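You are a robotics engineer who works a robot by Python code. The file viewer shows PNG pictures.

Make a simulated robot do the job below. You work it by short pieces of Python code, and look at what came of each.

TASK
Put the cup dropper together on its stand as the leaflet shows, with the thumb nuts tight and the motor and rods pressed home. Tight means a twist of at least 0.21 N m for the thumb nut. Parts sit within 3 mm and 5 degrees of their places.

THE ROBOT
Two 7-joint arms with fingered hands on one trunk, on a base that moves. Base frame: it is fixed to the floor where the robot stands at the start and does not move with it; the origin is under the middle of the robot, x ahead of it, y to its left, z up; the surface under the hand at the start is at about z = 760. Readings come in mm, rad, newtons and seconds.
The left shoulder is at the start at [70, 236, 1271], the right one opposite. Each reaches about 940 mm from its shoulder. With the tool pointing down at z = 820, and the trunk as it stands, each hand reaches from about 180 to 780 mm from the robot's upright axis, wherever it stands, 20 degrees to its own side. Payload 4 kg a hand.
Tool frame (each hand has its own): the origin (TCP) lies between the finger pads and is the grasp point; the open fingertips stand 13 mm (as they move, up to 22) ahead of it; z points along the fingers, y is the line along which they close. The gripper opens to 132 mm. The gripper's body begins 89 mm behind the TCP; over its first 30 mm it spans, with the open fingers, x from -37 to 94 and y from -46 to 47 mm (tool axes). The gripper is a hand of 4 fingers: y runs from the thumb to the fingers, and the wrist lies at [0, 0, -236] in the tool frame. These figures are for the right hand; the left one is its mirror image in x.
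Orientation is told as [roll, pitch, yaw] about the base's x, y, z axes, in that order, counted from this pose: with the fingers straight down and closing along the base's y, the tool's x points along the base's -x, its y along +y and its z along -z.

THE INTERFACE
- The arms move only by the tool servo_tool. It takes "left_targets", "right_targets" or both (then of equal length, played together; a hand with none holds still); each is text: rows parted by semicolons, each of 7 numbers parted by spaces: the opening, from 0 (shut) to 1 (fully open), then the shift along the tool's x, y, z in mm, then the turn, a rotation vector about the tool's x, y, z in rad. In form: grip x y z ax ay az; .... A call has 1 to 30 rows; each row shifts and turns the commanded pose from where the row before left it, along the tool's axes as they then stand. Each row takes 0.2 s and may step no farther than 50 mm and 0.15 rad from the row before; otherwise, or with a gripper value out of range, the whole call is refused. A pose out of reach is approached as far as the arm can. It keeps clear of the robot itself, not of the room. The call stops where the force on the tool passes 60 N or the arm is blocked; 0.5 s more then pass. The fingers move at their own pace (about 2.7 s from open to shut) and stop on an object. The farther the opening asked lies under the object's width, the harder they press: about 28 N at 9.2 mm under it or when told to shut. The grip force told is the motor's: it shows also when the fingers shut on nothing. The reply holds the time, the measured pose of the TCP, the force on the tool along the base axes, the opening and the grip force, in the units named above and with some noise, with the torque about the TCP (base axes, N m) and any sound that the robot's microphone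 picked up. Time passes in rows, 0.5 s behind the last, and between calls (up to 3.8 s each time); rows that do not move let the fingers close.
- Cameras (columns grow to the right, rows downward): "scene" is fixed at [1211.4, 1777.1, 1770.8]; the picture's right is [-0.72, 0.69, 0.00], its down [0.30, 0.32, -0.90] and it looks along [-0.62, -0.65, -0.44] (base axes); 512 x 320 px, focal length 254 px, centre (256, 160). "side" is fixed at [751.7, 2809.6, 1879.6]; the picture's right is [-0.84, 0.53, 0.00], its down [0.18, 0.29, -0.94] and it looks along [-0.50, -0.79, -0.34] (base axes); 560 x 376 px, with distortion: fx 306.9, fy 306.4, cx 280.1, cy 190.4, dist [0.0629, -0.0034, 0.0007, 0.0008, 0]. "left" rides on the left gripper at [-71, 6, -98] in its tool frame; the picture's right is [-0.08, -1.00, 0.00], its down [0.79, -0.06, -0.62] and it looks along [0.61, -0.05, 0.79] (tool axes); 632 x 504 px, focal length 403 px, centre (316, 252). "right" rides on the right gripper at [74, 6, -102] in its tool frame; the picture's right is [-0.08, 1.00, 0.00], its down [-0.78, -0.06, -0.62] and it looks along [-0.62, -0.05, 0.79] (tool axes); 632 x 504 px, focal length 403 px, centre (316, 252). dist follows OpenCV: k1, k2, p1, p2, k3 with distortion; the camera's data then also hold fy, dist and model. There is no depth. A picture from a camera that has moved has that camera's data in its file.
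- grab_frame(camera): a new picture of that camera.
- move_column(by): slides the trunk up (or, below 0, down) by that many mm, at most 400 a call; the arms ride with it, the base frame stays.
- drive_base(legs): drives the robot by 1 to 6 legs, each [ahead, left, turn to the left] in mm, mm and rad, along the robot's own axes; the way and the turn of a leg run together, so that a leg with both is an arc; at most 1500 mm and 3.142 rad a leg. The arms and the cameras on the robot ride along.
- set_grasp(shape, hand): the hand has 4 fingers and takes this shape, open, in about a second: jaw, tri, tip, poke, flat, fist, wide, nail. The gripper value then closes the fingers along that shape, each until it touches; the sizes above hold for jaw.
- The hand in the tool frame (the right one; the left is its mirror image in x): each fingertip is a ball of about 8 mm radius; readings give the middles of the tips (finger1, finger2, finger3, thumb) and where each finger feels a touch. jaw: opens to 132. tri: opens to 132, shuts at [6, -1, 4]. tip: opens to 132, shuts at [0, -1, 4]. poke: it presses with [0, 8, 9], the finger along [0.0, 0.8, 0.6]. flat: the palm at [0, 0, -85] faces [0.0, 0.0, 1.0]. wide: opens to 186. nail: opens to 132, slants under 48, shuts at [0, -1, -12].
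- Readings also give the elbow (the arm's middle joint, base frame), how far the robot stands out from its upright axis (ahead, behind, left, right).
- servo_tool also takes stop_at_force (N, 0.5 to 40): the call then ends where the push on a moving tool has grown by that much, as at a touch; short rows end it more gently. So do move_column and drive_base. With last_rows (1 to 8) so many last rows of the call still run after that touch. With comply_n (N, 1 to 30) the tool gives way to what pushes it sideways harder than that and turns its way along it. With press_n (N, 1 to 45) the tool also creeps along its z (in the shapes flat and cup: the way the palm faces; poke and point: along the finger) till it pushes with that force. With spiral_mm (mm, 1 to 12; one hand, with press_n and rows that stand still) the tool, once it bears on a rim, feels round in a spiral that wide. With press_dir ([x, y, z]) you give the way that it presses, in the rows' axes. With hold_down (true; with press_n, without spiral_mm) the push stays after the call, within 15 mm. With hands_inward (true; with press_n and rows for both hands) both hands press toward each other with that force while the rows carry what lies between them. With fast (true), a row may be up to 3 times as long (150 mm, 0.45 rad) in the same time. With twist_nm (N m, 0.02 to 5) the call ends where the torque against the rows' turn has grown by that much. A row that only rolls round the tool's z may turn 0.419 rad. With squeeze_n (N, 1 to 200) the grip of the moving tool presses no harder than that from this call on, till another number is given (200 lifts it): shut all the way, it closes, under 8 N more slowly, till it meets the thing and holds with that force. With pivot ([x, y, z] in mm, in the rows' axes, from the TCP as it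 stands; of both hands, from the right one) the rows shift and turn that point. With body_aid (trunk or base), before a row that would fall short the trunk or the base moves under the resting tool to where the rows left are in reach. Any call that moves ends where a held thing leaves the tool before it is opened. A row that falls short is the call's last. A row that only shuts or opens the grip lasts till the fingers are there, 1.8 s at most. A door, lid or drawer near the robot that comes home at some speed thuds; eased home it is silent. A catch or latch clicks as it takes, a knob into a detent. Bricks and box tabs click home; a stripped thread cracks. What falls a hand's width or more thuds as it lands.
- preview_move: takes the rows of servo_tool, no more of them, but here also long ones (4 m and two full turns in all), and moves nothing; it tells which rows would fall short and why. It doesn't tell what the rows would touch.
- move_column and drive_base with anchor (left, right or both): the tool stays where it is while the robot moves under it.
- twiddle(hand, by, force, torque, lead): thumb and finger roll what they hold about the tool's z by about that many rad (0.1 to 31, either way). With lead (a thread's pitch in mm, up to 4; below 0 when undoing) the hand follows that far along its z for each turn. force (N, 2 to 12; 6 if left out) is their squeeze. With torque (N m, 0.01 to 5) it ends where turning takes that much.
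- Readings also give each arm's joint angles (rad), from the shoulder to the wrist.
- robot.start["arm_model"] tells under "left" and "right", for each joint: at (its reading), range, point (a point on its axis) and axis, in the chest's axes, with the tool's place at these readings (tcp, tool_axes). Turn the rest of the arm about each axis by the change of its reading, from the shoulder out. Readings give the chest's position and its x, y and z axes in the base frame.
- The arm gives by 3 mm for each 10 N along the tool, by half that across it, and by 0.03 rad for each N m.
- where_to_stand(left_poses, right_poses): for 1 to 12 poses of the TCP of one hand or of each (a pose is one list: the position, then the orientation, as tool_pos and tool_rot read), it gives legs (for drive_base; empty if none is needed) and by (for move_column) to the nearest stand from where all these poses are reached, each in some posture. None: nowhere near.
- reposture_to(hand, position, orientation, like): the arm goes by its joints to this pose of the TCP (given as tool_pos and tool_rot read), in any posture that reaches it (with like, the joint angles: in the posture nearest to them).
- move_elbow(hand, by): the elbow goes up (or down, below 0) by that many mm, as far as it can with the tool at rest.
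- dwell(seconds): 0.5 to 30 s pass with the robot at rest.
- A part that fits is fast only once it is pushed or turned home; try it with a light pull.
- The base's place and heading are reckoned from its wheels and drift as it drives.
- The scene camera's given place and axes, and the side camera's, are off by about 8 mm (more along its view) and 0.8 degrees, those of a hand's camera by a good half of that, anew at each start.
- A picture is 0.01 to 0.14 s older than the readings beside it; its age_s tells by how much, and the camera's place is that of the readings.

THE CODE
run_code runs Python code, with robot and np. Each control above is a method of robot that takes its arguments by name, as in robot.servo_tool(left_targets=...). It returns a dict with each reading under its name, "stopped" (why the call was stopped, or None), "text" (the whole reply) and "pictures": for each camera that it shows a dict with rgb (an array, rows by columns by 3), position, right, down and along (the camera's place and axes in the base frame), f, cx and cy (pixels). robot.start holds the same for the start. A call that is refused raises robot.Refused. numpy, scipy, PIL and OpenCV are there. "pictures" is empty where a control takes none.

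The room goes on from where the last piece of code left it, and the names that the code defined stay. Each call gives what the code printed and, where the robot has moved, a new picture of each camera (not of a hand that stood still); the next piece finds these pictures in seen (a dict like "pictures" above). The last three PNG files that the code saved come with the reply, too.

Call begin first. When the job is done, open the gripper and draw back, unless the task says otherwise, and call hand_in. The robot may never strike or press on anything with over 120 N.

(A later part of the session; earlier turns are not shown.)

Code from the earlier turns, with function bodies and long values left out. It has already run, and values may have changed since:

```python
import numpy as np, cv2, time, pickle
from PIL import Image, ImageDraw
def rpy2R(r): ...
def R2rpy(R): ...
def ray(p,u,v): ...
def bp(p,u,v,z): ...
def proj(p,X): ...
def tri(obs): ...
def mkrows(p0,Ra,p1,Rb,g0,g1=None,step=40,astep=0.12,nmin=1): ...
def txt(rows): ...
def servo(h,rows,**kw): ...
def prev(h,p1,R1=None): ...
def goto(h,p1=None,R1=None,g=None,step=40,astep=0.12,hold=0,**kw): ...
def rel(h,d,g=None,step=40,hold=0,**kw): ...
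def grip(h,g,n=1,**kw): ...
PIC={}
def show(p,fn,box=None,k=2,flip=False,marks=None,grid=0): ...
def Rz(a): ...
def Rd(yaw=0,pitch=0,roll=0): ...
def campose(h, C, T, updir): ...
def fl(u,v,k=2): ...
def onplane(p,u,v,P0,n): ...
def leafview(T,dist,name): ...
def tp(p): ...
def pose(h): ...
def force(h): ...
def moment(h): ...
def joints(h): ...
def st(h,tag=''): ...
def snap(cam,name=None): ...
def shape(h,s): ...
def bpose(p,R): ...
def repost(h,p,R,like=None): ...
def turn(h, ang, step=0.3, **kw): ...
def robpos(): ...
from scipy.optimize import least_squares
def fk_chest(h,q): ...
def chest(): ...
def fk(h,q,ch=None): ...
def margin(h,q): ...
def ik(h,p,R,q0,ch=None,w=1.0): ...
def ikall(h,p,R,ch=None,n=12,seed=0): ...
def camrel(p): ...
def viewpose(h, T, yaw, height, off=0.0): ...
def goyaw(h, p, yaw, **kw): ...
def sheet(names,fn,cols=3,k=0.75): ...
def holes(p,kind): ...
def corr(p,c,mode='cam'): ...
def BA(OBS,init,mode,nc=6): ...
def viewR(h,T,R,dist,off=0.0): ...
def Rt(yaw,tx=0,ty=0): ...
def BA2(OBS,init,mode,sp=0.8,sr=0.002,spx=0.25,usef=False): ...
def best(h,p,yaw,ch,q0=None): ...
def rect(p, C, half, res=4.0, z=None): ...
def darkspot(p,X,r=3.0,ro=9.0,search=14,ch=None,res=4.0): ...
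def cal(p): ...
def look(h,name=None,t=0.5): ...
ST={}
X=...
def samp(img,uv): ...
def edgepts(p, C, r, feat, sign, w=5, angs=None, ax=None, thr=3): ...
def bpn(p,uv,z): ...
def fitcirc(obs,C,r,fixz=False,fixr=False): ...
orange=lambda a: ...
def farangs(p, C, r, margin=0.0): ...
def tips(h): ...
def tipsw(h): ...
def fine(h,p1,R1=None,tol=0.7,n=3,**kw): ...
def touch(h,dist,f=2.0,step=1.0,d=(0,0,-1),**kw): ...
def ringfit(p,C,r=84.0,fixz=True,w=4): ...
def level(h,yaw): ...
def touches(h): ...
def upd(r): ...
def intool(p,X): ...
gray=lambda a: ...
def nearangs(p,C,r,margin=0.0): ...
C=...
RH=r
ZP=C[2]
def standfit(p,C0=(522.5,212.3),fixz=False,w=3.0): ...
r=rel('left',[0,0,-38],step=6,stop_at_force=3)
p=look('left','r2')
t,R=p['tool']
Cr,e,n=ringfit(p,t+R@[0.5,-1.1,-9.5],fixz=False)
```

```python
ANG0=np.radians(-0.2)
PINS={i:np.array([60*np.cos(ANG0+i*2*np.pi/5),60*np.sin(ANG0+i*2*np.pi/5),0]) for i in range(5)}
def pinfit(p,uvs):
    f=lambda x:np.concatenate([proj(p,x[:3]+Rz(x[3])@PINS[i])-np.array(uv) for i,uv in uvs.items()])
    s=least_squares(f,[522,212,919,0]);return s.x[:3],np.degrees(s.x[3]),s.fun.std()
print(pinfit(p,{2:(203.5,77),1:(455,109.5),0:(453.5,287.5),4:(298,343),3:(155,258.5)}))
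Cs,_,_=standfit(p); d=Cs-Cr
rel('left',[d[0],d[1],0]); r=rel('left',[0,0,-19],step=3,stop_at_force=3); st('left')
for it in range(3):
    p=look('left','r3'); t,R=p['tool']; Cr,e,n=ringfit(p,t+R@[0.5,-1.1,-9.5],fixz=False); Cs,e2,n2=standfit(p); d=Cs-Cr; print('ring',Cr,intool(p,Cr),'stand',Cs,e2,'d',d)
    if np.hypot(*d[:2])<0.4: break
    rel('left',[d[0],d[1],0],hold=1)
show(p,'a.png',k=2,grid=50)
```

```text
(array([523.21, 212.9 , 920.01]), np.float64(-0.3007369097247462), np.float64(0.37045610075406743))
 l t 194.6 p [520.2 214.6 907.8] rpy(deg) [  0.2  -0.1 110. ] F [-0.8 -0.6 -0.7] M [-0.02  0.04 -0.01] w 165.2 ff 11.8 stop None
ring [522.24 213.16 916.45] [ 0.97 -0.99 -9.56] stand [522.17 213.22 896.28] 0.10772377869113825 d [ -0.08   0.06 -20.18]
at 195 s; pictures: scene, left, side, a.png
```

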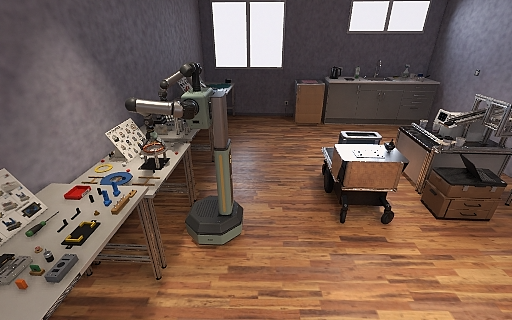

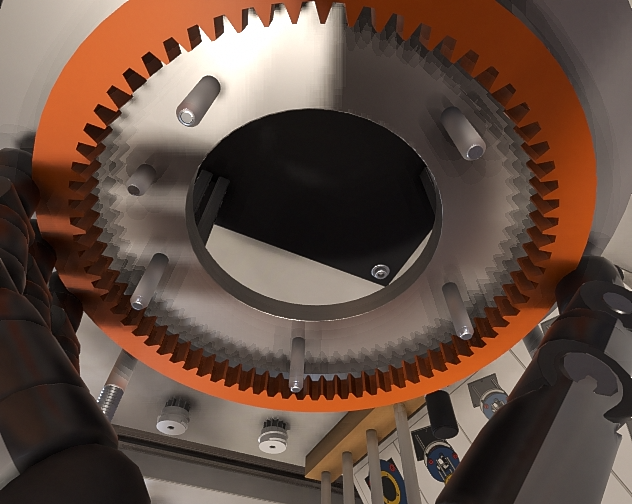

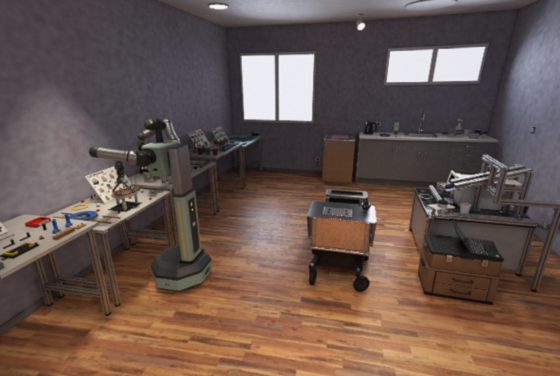

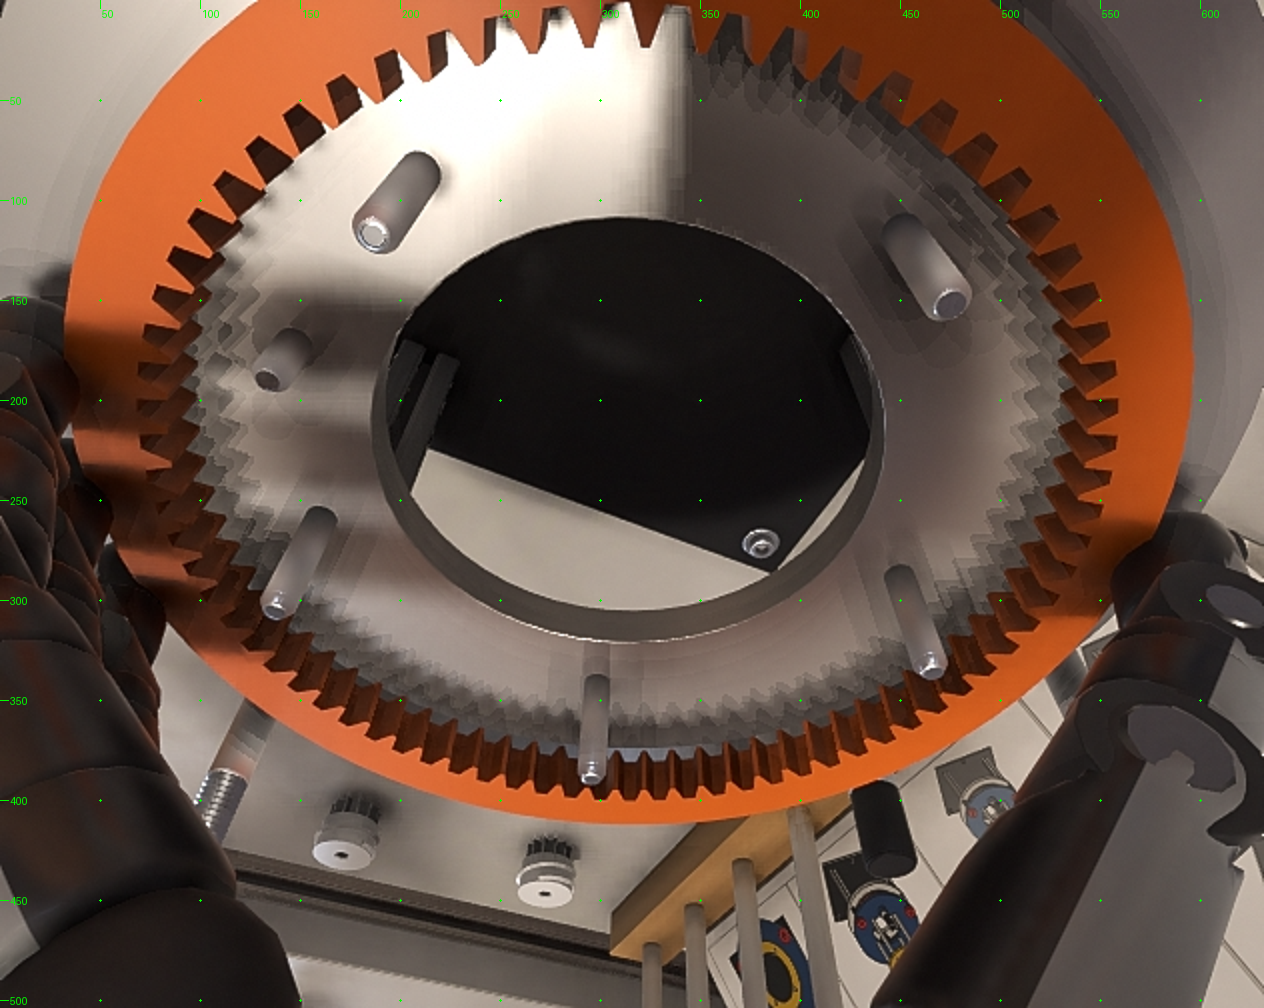

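```python
print(pinfit(p,{2:(186.5,117),1:(475.5,152),0:(466,334),4:(295.7,388),3:(137.7,304)}))
r=touch('left',12,f=2.5,step=0.8); st('left'); print(touches('left'))
p=look('left','r4'); t,R=p['tool']; Cr,e,n=ringfit(p,t+R@[0.5,-1.1,-9.5],fixz=False); Cs,e2,n2=standfit(p); d=Cs-Cr; print('ring',Cr,intool(p,Cr),'stand',Cs,e2,'d',d)
```

```text
(array([522.42, 212.65, 920.06]), np.float64(-0.43802046315876647), np.float64(0.7232025992317181))
STOPPED: stopped in row 11 (left hand): the force on the tool changed by as much as was asked; the commanded pose now lies on the row's line, as far along as the tool got
 l t 197.8 p [521.6 214.8 900.9] rpy(deg) [  0.3   0.2 110. ] F [-0.3 -1.1  0. ] M [-0.05  0.15  0.03] w 165.7 ff 11.9 stop stopped in row 11 (left hand): the force on the tool changed by as much as was asked; the commanded pose now lies on the row's line, as far along as the tool got
[[-21.2, 80.9, -5.5], [0.4, 81.7, -9.1], [20.9, 81.5, -4.7], [0.0, -84.6, -8.7]]
ring [522.51 214.7  910.22] [ 0.35 -0.76 -9.23] stand [522.43 213.38 895.84] 0.10685764338263937 d [ -0.08  -1.32 -14.38]
at 198 s; pictures: scene, left, side
```

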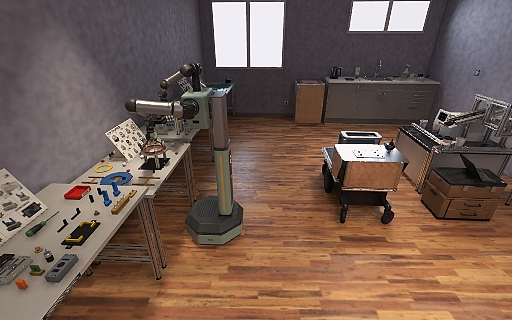

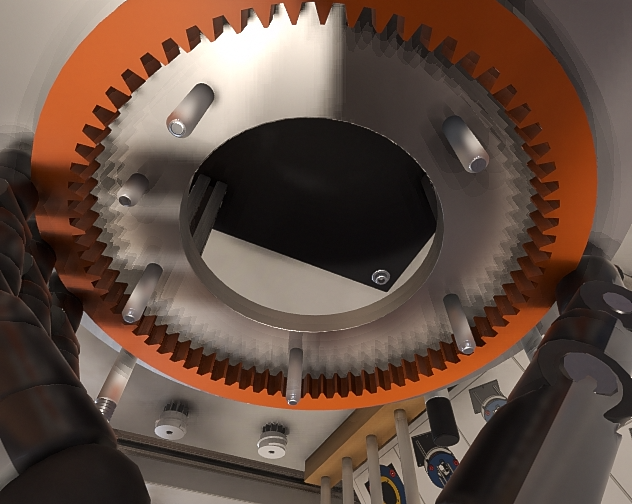

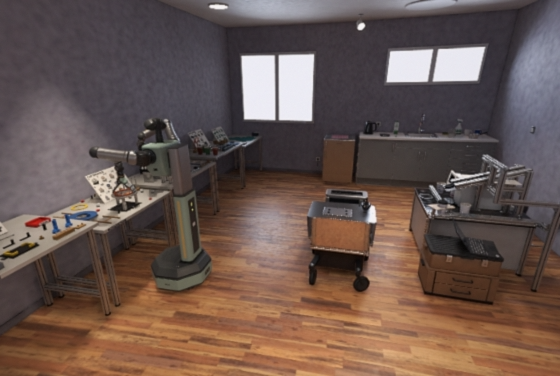

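```python
for it in range(3):
    rel('left',[d[0],d[1]-0.25,0.5 if it==0 else 0],hold=1)
    p=look('left','r4'); t,R=p['tool']; Cr,e,n=ringfit(p,t+R@[0.5,-1.1,-9.5],fixz=False); Cs,e2,n2=standfit(p); d=Cs-Cr; print('d',d,force('left'))
    if np.hypot(d[0],d[1]-0.25)<0.5: break
r=servo('left',[[g,0,0,0,0,0,0] for g in (0.87,0.89,0.91,0.93,0.96,0.96)]); st('left'); print(r['text'].split('\n')[-1])
rel('left',[0,0,12],step=4)
p=look('left','r5'); Cr,e,n=ringfit(p,[Cs[0],Cs[1],906],fixz=False); Cs,e2,n2=standfit(p); print('ring',Cr,e,'stand',Cs,Cs-Cr)
```

```text
d [ -0.18  -0.59 -14.59] [-0.08  0.21  0.2 ]
d [ -0.15   0.08 -14.81] [ 0.48  0.51 -0.1 ]
 l t 202.1 p [521.4 212.3 901.2] rpy(deg) [  0.3   0.2 110. ] F [-0.6  0.3 -0.4] M [-0.01 -0.03  0.01] w 177.2 ff 0.0 stop None
chest axes: [[0.6951, -0.7189, -0.0034], [0.7189, 0.6951, 0.0008], [0.0018, -0.003, 1.0]]
ring [523.26 211.72 905.18] 0.01587214434873374 stand [522.38 212.34 895.82] [-0.88  0.61 -9.36]
at 204 s; pictures: scene, left, side
```

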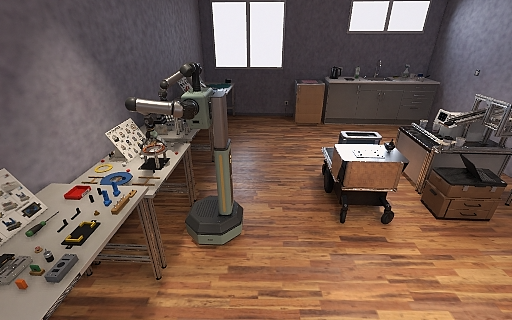

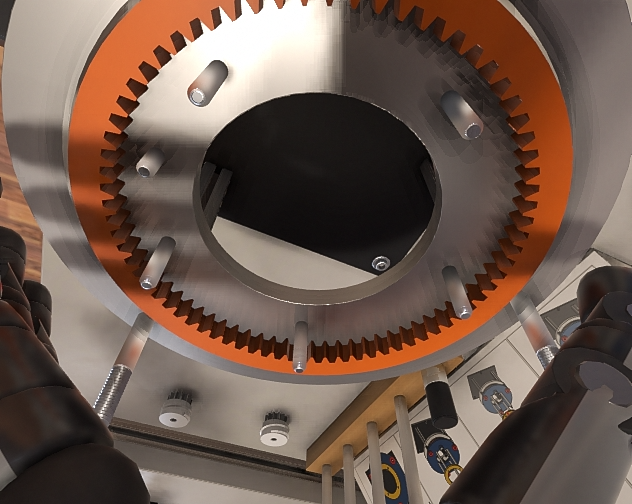

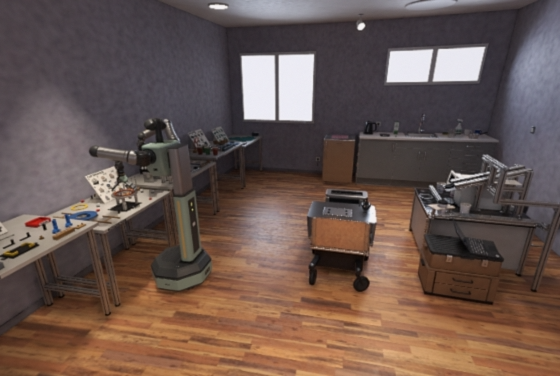

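```python
rel('left',[0,0,110],step=20); p=look('left','r6'); Cr,e,n=ringfit(p,[523,212,905.5],fixz=False); Cs,e2,n2=standfit(p); print('ring',Cr,e,'stand',Cs,Cs-Cr)
Image.fromarray(rect(p,[Cs[0],Cs[1],Cr[2]],110,5)).save('a.png')
goto('left',[560,450,1030],Rd(np.radians(130)))
show(PIC['leaf1'],'b.png',box=(130,150,340,345),k=6,flip=True)
G={k:v.copy() for k,v in X.items()} if False else {'g0':np.array([515.9,-165.5,787.6]),'g1':np.array([632.1,-157.2,787.6]),'g2':np.array([637.6,17.8,787.6]),'g3':np.array([688.6,122.4,787.6]),'g4':np.array([779.1,268.5,787.6])}
shape('right','jaw')
goto('right',[480,-165.5,860],Rd(0),step=25); p=look('right','g0a'); st('right')
show(p,'c.png',k=4,box=(170,120,460,380))
```

```text
ring [522.27 213.17 903.86] 0.0188059955186759 stand [521.37 213.77 895.42] [-0.9   0.6  -8.44]
 r t 212.4 p [ 481.9 -163.5  862. ] rpy(deg) [0.1 0.2 0.1] F [-0.6 -0.4 -0.1] M [-0.01  0.02  0.01] w 131.2 ff 0.0 stop None
at 212 s; pictures: scene, right, left, side, a.png, b.png, c.png
```

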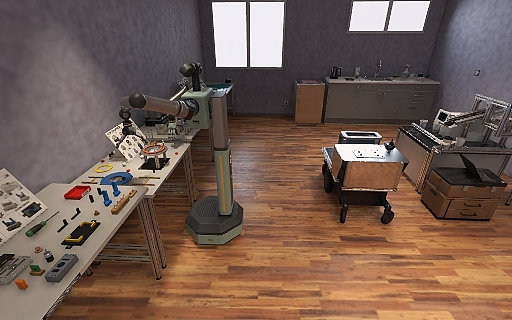

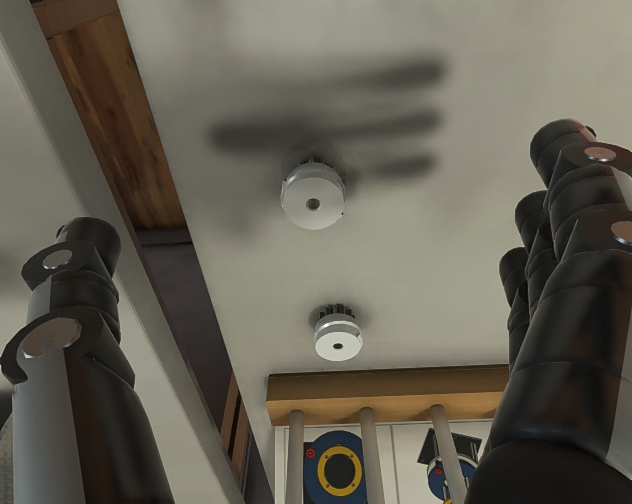

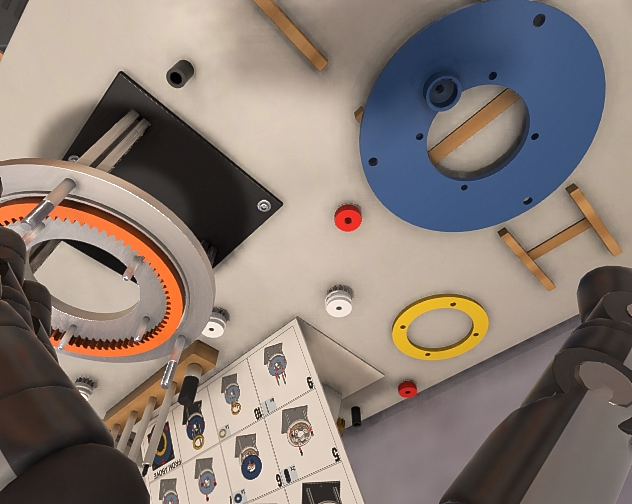

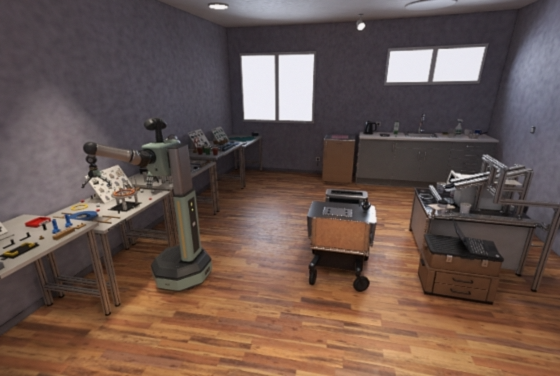

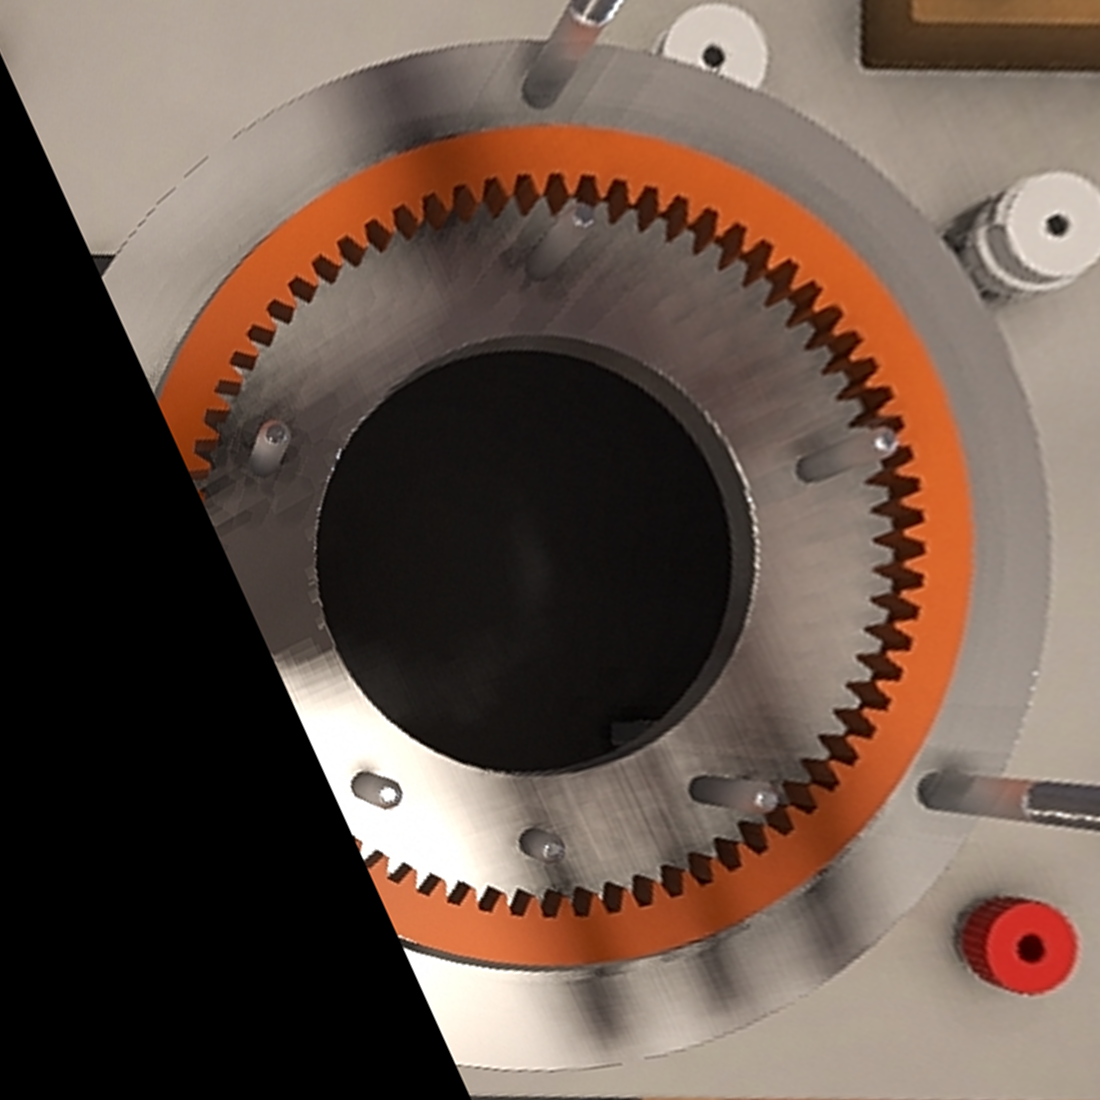

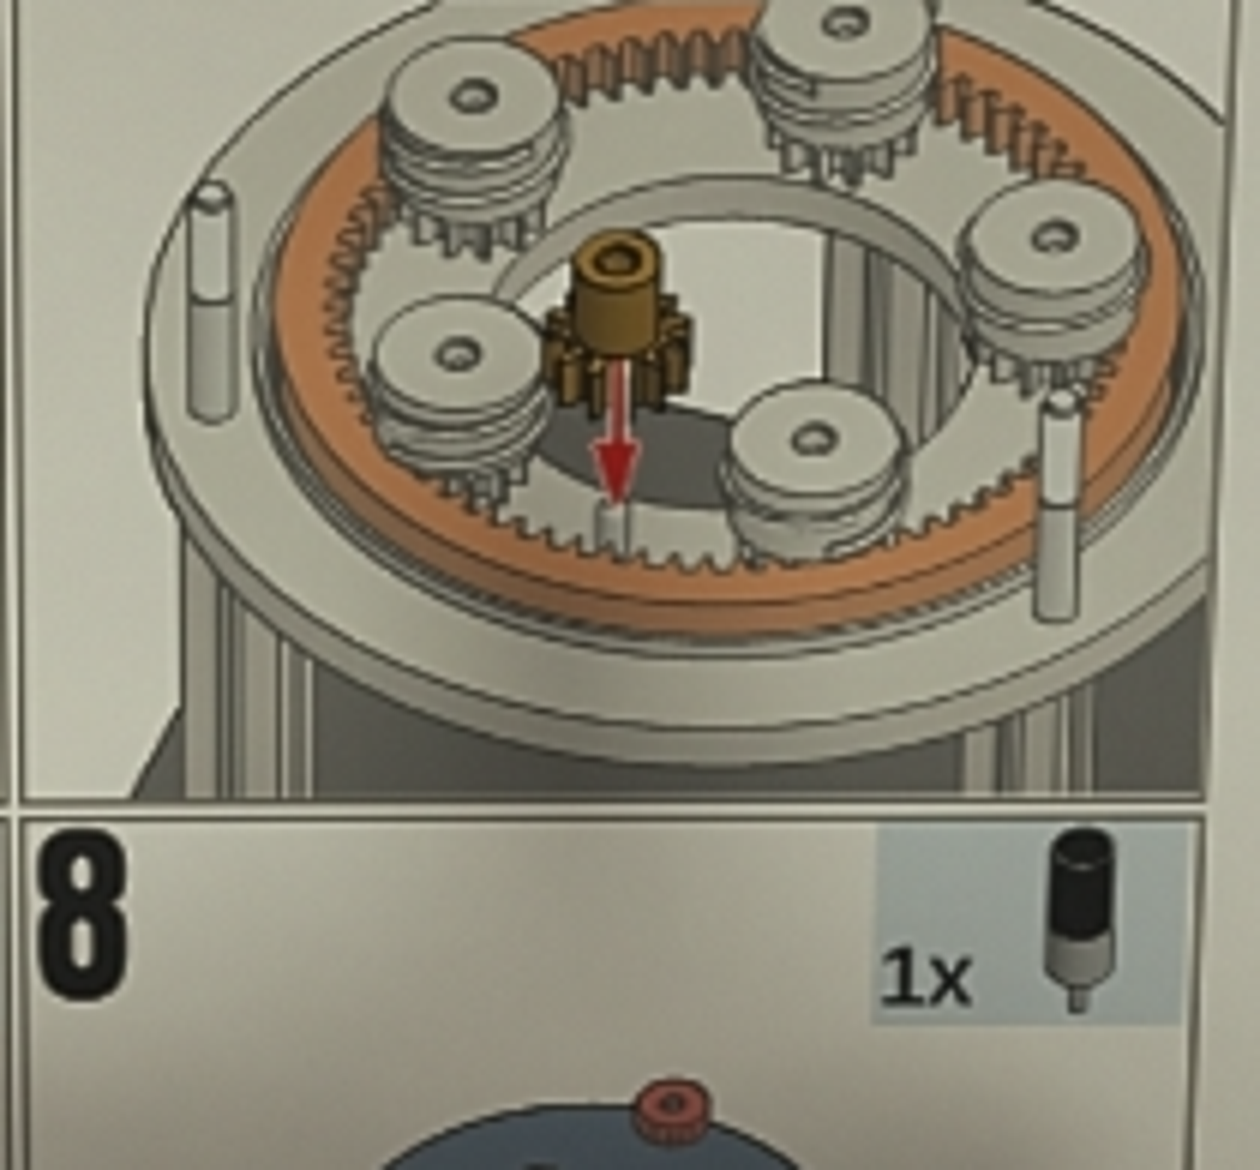

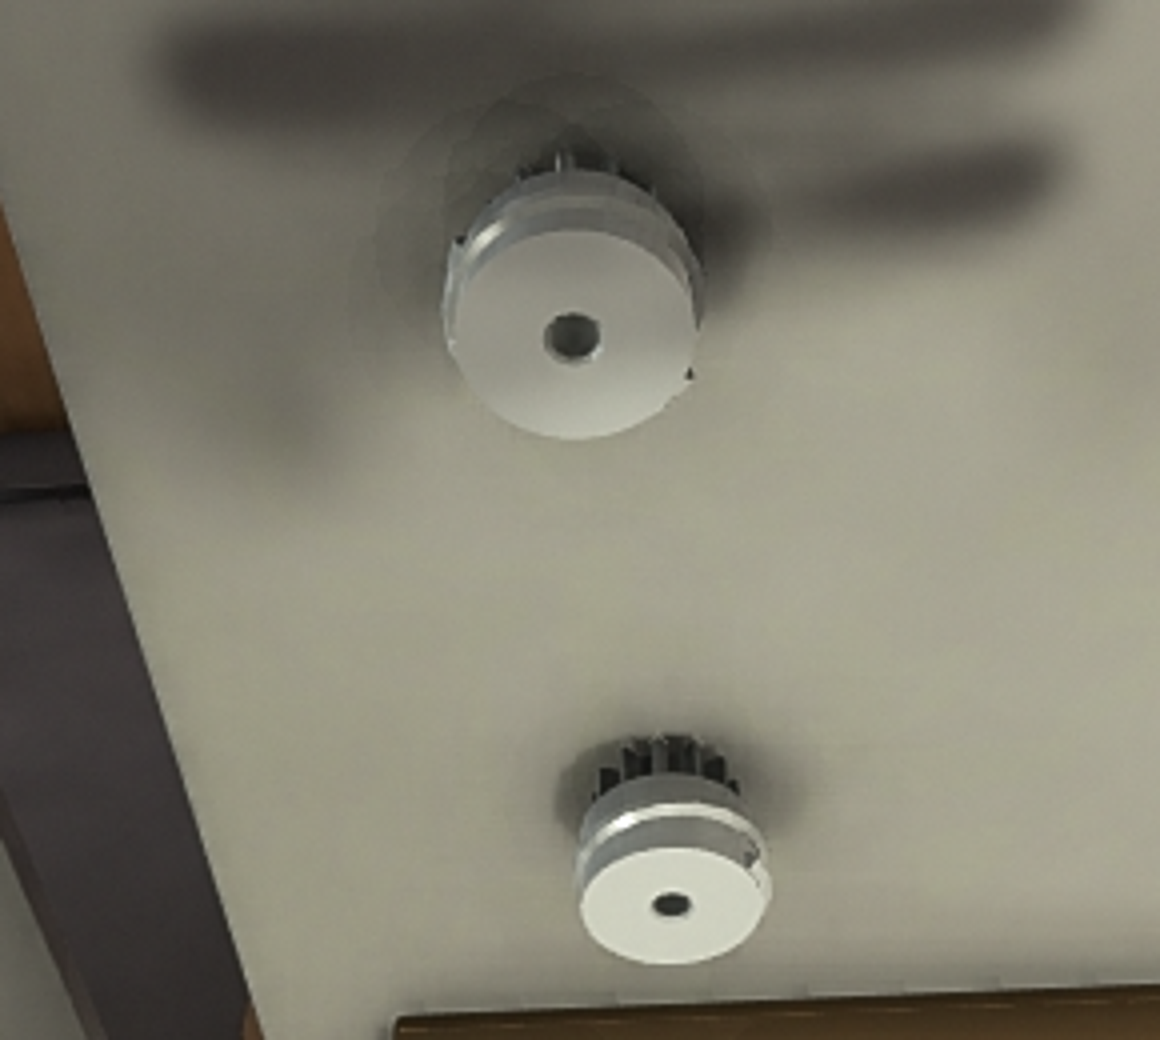

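```python
def polar(p,C,rs,n=1440,feat=orange):
    a=np.arange(n)*2*np.pi/n
    P_=np.array(C)+np.array(rs)[:,None,None]*np.stack([np.cos(a),np.sin(a),0*a],1)[None]
    return samp(feat(p['rgb'].astype(float)),proj(p,P_))
s=polar(PIC['rg1'],[487.24,500.79,781.2],np.arange(68,77,0.5),feat=lambda a:a[...,0])
for r_,row in zip(np.arange(68,77,0.5),s):
    Fq=np.abs(np.fft.rfft(row));k=40+Fq[40:120].argmax();print(r_,k,round(Fq[k]/720,1),end=' | ')
p_,R=campose('right',[395,-165,885],[560,-160,790],[0,0,1]); print(p_,R[:,2],prev('right',p_,R))
```

```text
68.0 71 6.2 | 68.5 71 7.3 | 69.0 71 8.2 | 69.5 71 8.9 | 70.0 72 15.6 | 70.5 72 31.5 | 71.0 72 46.0 | 71.5 72 52.9 | 72.0 72 57.6 | 72.5 72 60.5 | 73.0 72 61.0 | 73.5 72 59.2 | 74.0 72 50.5 | 74.5 72 24.2 | 75.0 72 3.0 | 75.5 75 0.3 | 76.0 40 0.2 | 76.5 40 0.2 | [ 501.64 -163.87  819.09] [ 0.37  0.01 -0.93] every row is in reach
right fingertips at the last pose, as now bent (base frame): [[261.0, -407.0, 802.0], [278.0, -420.0, 811.0], [293.0, -435.0, 819.0], [180.0, -534.0, 816.0]]
at 212 s; pictures: scene, side
```

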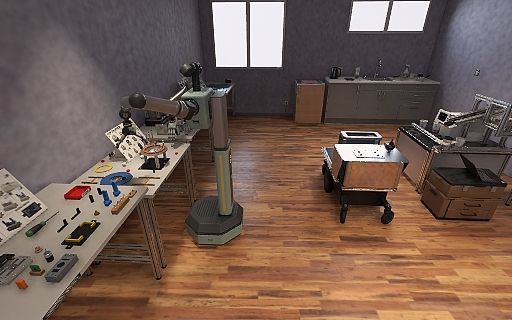

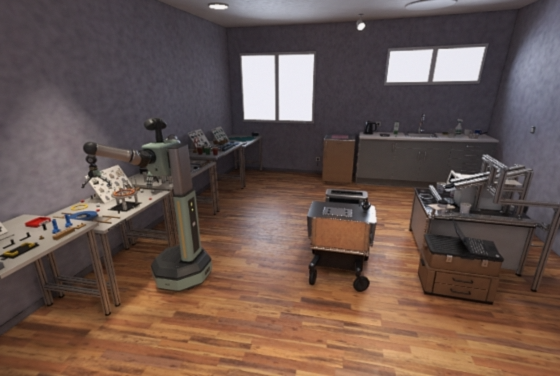

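```python
goto('right',p_,R,step=20); p=look('right','g0b'); st('right')
u,v=proj(p,G['g0']-[0,0,12]); show(p,'a.png',k=6,box=(u-90,v-80,u+90,v+80),flip=True)
R=Rt(70,0,-20); p2=viewR('right',G['g0']-[0,0,12],R,165,-0.25); print(p2,prev('right',p2,R))
goto('right',p2+[0,0,30],R,step=20); goto('right',p2,R,step=20); p=look('right','g0c'); st('right')
u,v=proj(p,G['g0']-[0,0,12]); show(p,'b.png',k=6,box=(u-90,v-80,u+90,v+80),flip=True)
```

```text
r t 214.1 p [ 502.3 -165.6  817.3] rpy(deg) [ -1.9 -22.1   6.5] F [-0.4 -0.   0.1] M [-0.01 -0.02  0.  ] w 131.2 ff 0.1 stop None
[ 514.65 -176.36  824.55] every row is in reach
right fingertips at the last pose, as now bent (base frame): [[180.0, -433.0, 812.0], [200.0, -423.0, 820.0], [220.0, -415.0, 828.0], [260.0, -560.0, 821.0]]
 r t 217.7 p [ 513.5 -177.1  823.4] rpy(deg) [  0.3 -19.8  70.1] F [-0.6  0.4  0.1] M [0.01 0.01 0.03] w 131.2 ff 0.0 stop None
at 218 s; pictures: scene, right, side, a.png, b.png
```

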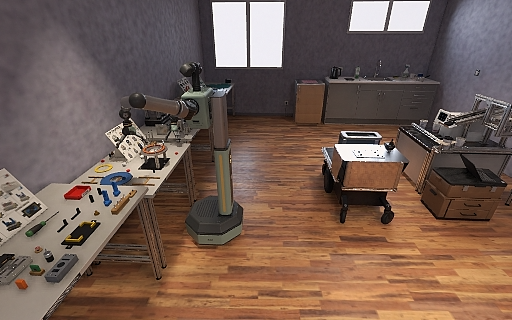

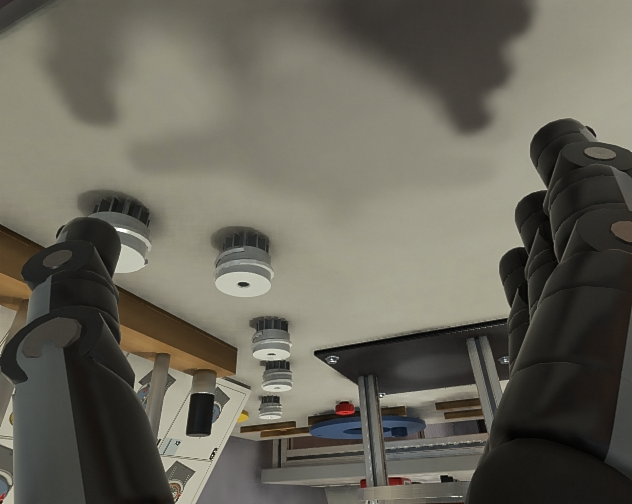

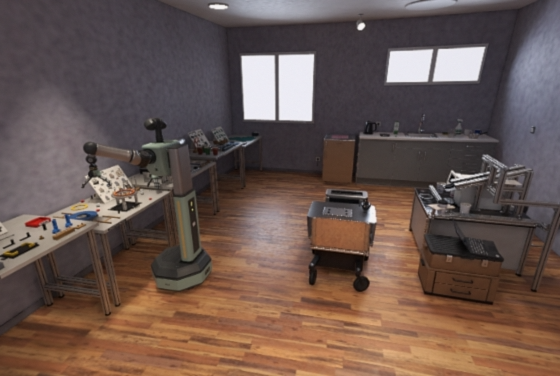

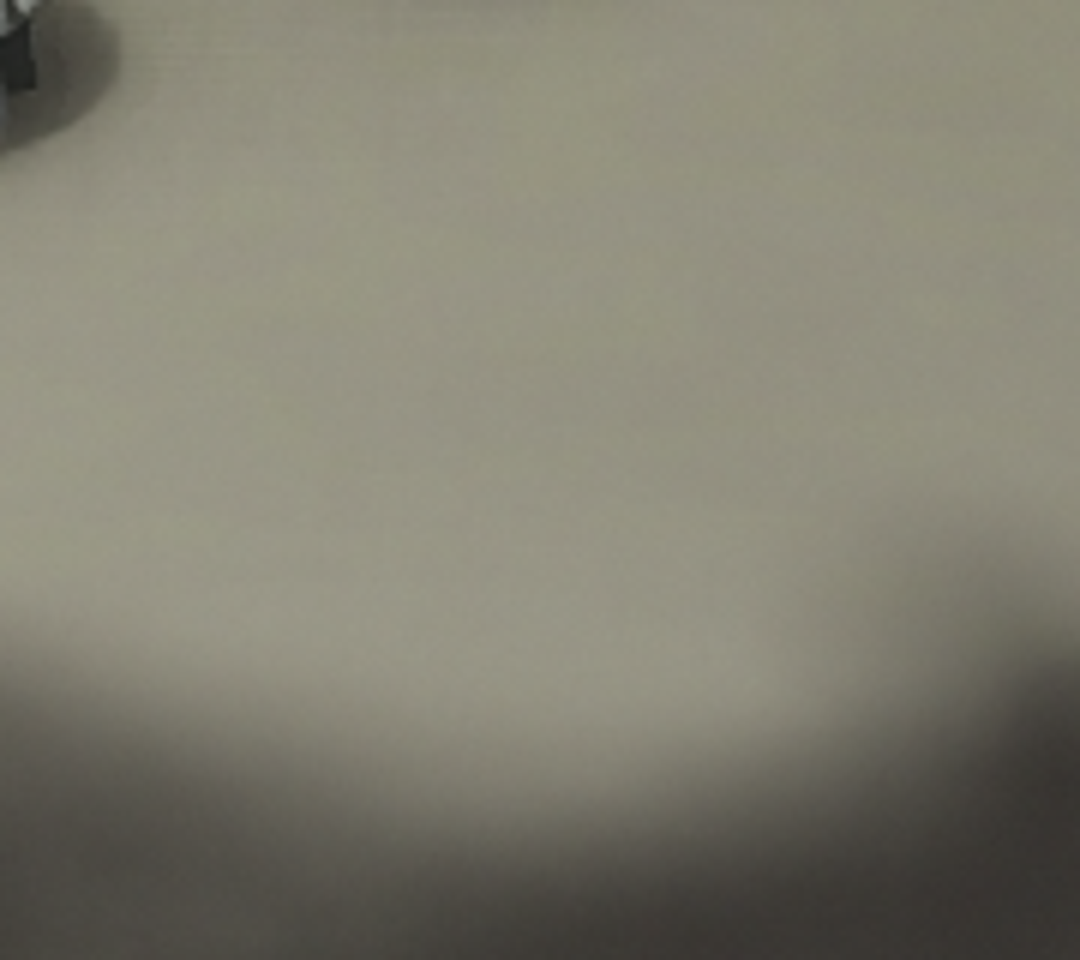

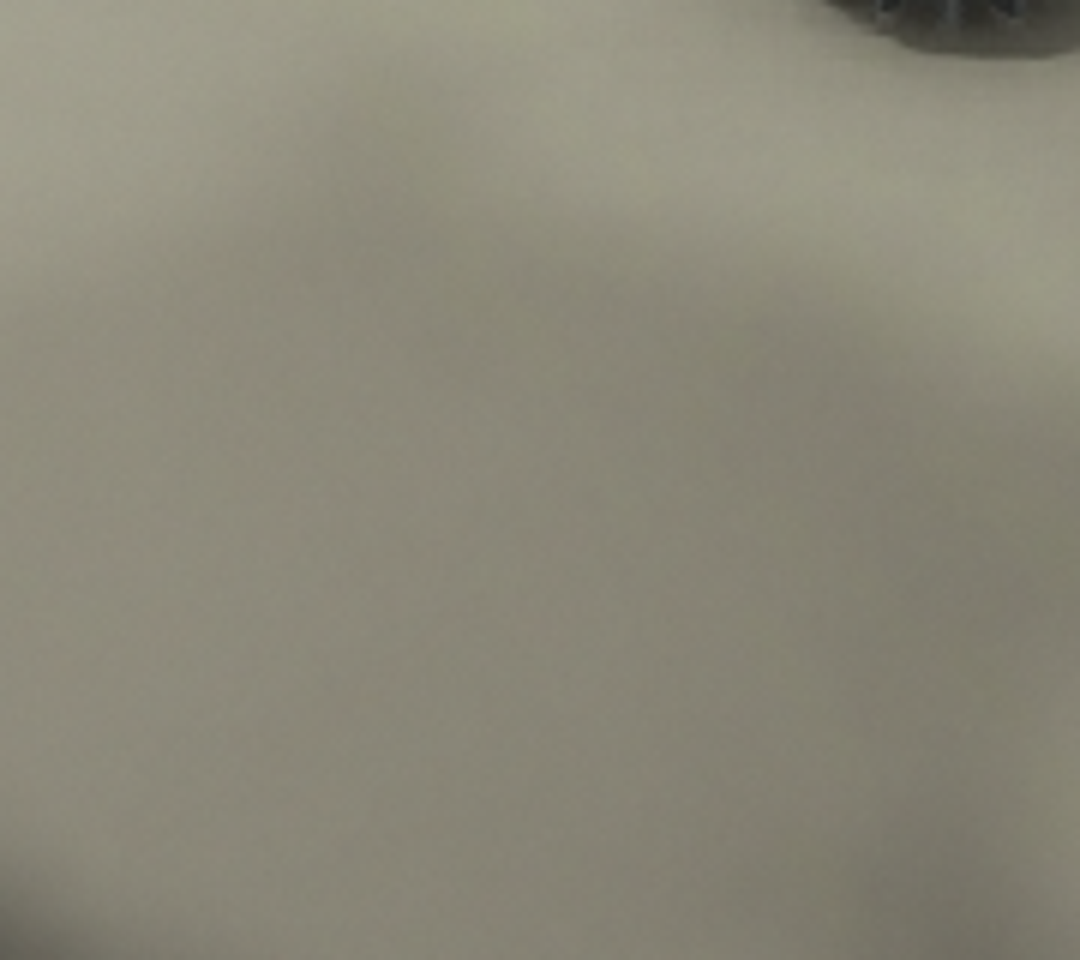

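```python
p=PIC['g0a']; print(bp(p,313,204,787.6),bp(p,338,346,787.6))
p=PIC['g0c']; print(p['position'],p['along'],bp(p,243,284,787.6),bp(p,271,353,787.6),bp(p,278,388,787.6))
print(proj(p,np.array(list(G.values()))))
p=PIC['g0b']; print(p['position'],p['along']); show(p,'a.png',k=2,grid=50,marks=proj(p,np.array(list(G.values()))))
```

```text
[ 514.26 -165.59  787.6 ] [ 629.43 -156.81  787.6 ]
[ 470.79 -275.93  895.95] [ 0.33  0.78 -0.53] [ 589.27 -102.55  787.6 ] [635.93  14.25 787.6 ] [687.79 123.08 787.6 ]
[[315.62 178.95]
 [111.32 257.13]
 [271.32 354.51]
 [277.05 388.01]
 [270.   417.04]]
[ 391.62 -167.67  885.2 ] [ 0.87  0.03 -0.49]
at 218 s; pictures: a.png
```

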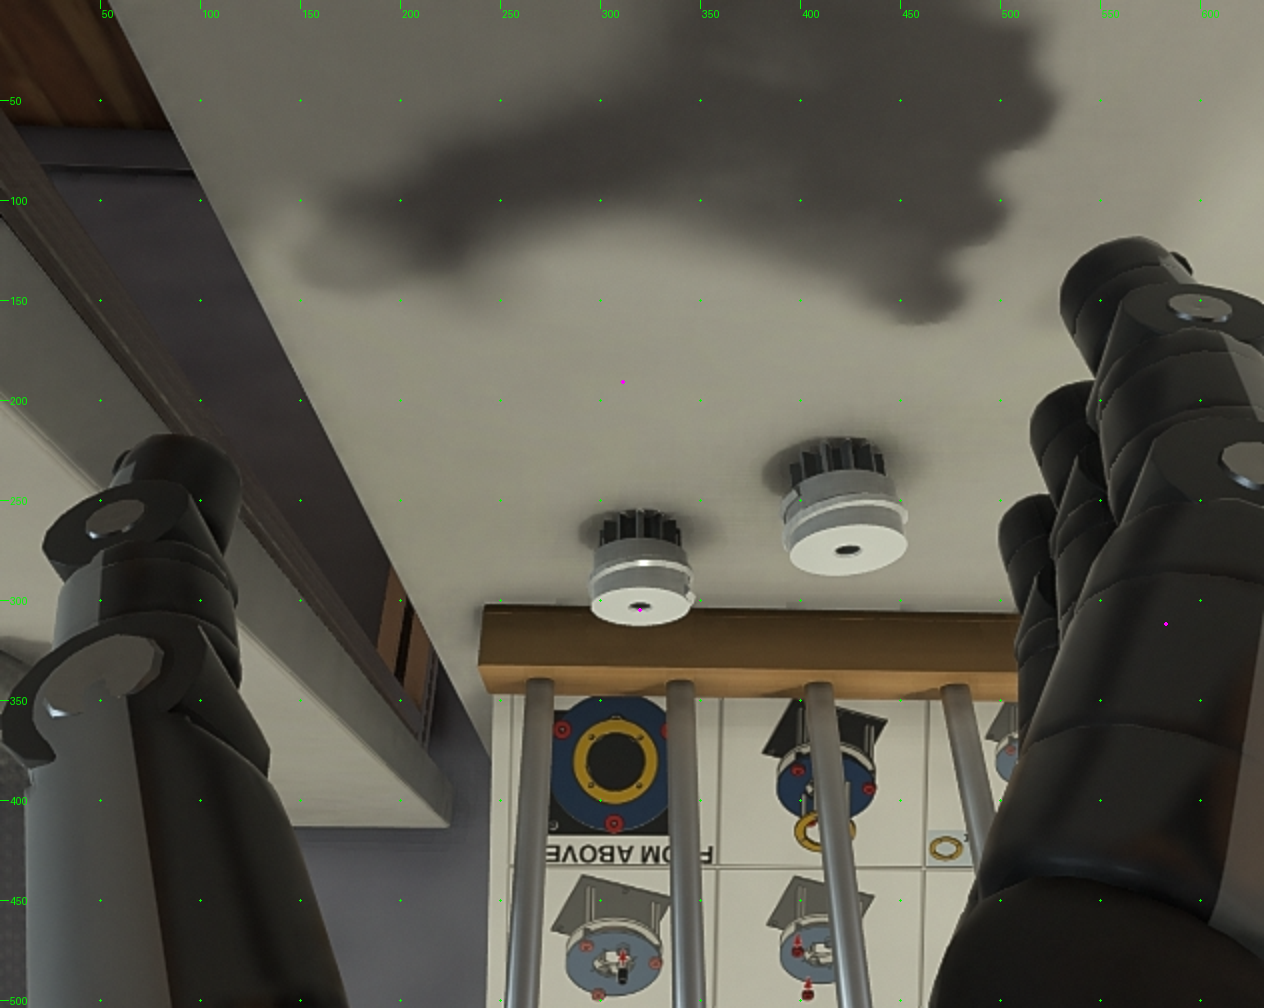

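```python
rel('right',[0,0,60],step=20)
goto('right',[520,-100,900],Rd(np.radians(20)),step=25)
ims=[]
for sh in('tip','tri','nail'):
    shape('right',sh)
    for g in (1.0,0.35,0.23,0.1):
        r=grip('right',g,2); print(sh,g,r['right_gripper_width'],tips('right').ravel())
        if g in(0.35,0.1): look('right','sh_%s_%d'%(sh,g*100))
sheet([k for k in PIC if k.startswith('sh_')],'a.png',cols=2,k=0.9)
```

```text
tip 1.0 130.9 [ 22.6 103.  -12.7   0.   75.4   4.9 -23.1 100.6 -10.8   0.3 -74.9   5.1]
tip 0.35 46.2 [ 23.2 103.2 -11.6  -0.5  30.9   4.2 -23.1  99.   -8.9   0.3 -33.4   3. ]
tip 0.23 29.8 [ 23.3 100.9  -9.9   0.2  23.2   4.3 -22.8 103.  -12.    0.7 -24.2   3.7]
tip 0.1 12.6 [ 23.  101.7 -12.1   0.3  13.9   4.6 -23.9  99.9  -9.9  -0.5 -15.6   5.3]
tri 1.0 131.7 [ 23.3  74.    5.9  -0.2  74.4   5.7 -23.5 101.7 -11.7  -0.3 -74.9   2.7]
tri 0.35 46.8 [ 22.5  31.    5.1   0.4  30.2   5.8 -22.3 102.2 -12.2  -0.1 -33.9   4. ]
tri 0.23 29.8 [ 23.6  24.6   5.9  -0.6  23.5   4.4 -23.7 100.2  -9.    0.3 -23.9   3.7]
tri 0.1 12.8 [ 22.9  15.2   4.7   0.3  13.8   5.2 -23.7 100.2  -9.    0.  -16.1   4.3]
nail 1.0 131.9 [ 23.1 101.4 -12.5   0.5  73.1   5.8 -22.9 103.4 -12.   -0.5 -76.    4. ]
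nail 0.35 43.5 [ 23.1 101.4 -12.5   0.5  30.8 -11.  -22.5  99.6 -10.2  -0.5 -32.6 -12.5]
nail 0.23 28.1 [ 23.1 101.4 -12.5   0.5  22.1 -10.6 -23.4  98.1  -8.3   0.  -23.8 -11.8]
nail 0.1 12.7 [ 23.3 103.  -11.9   0.4  14.4 -10.7 -22.3 100.7 -10.9  -0.1 -15.8 -13.5]
at 245 s; pictures: scene, right, side, a.png
```

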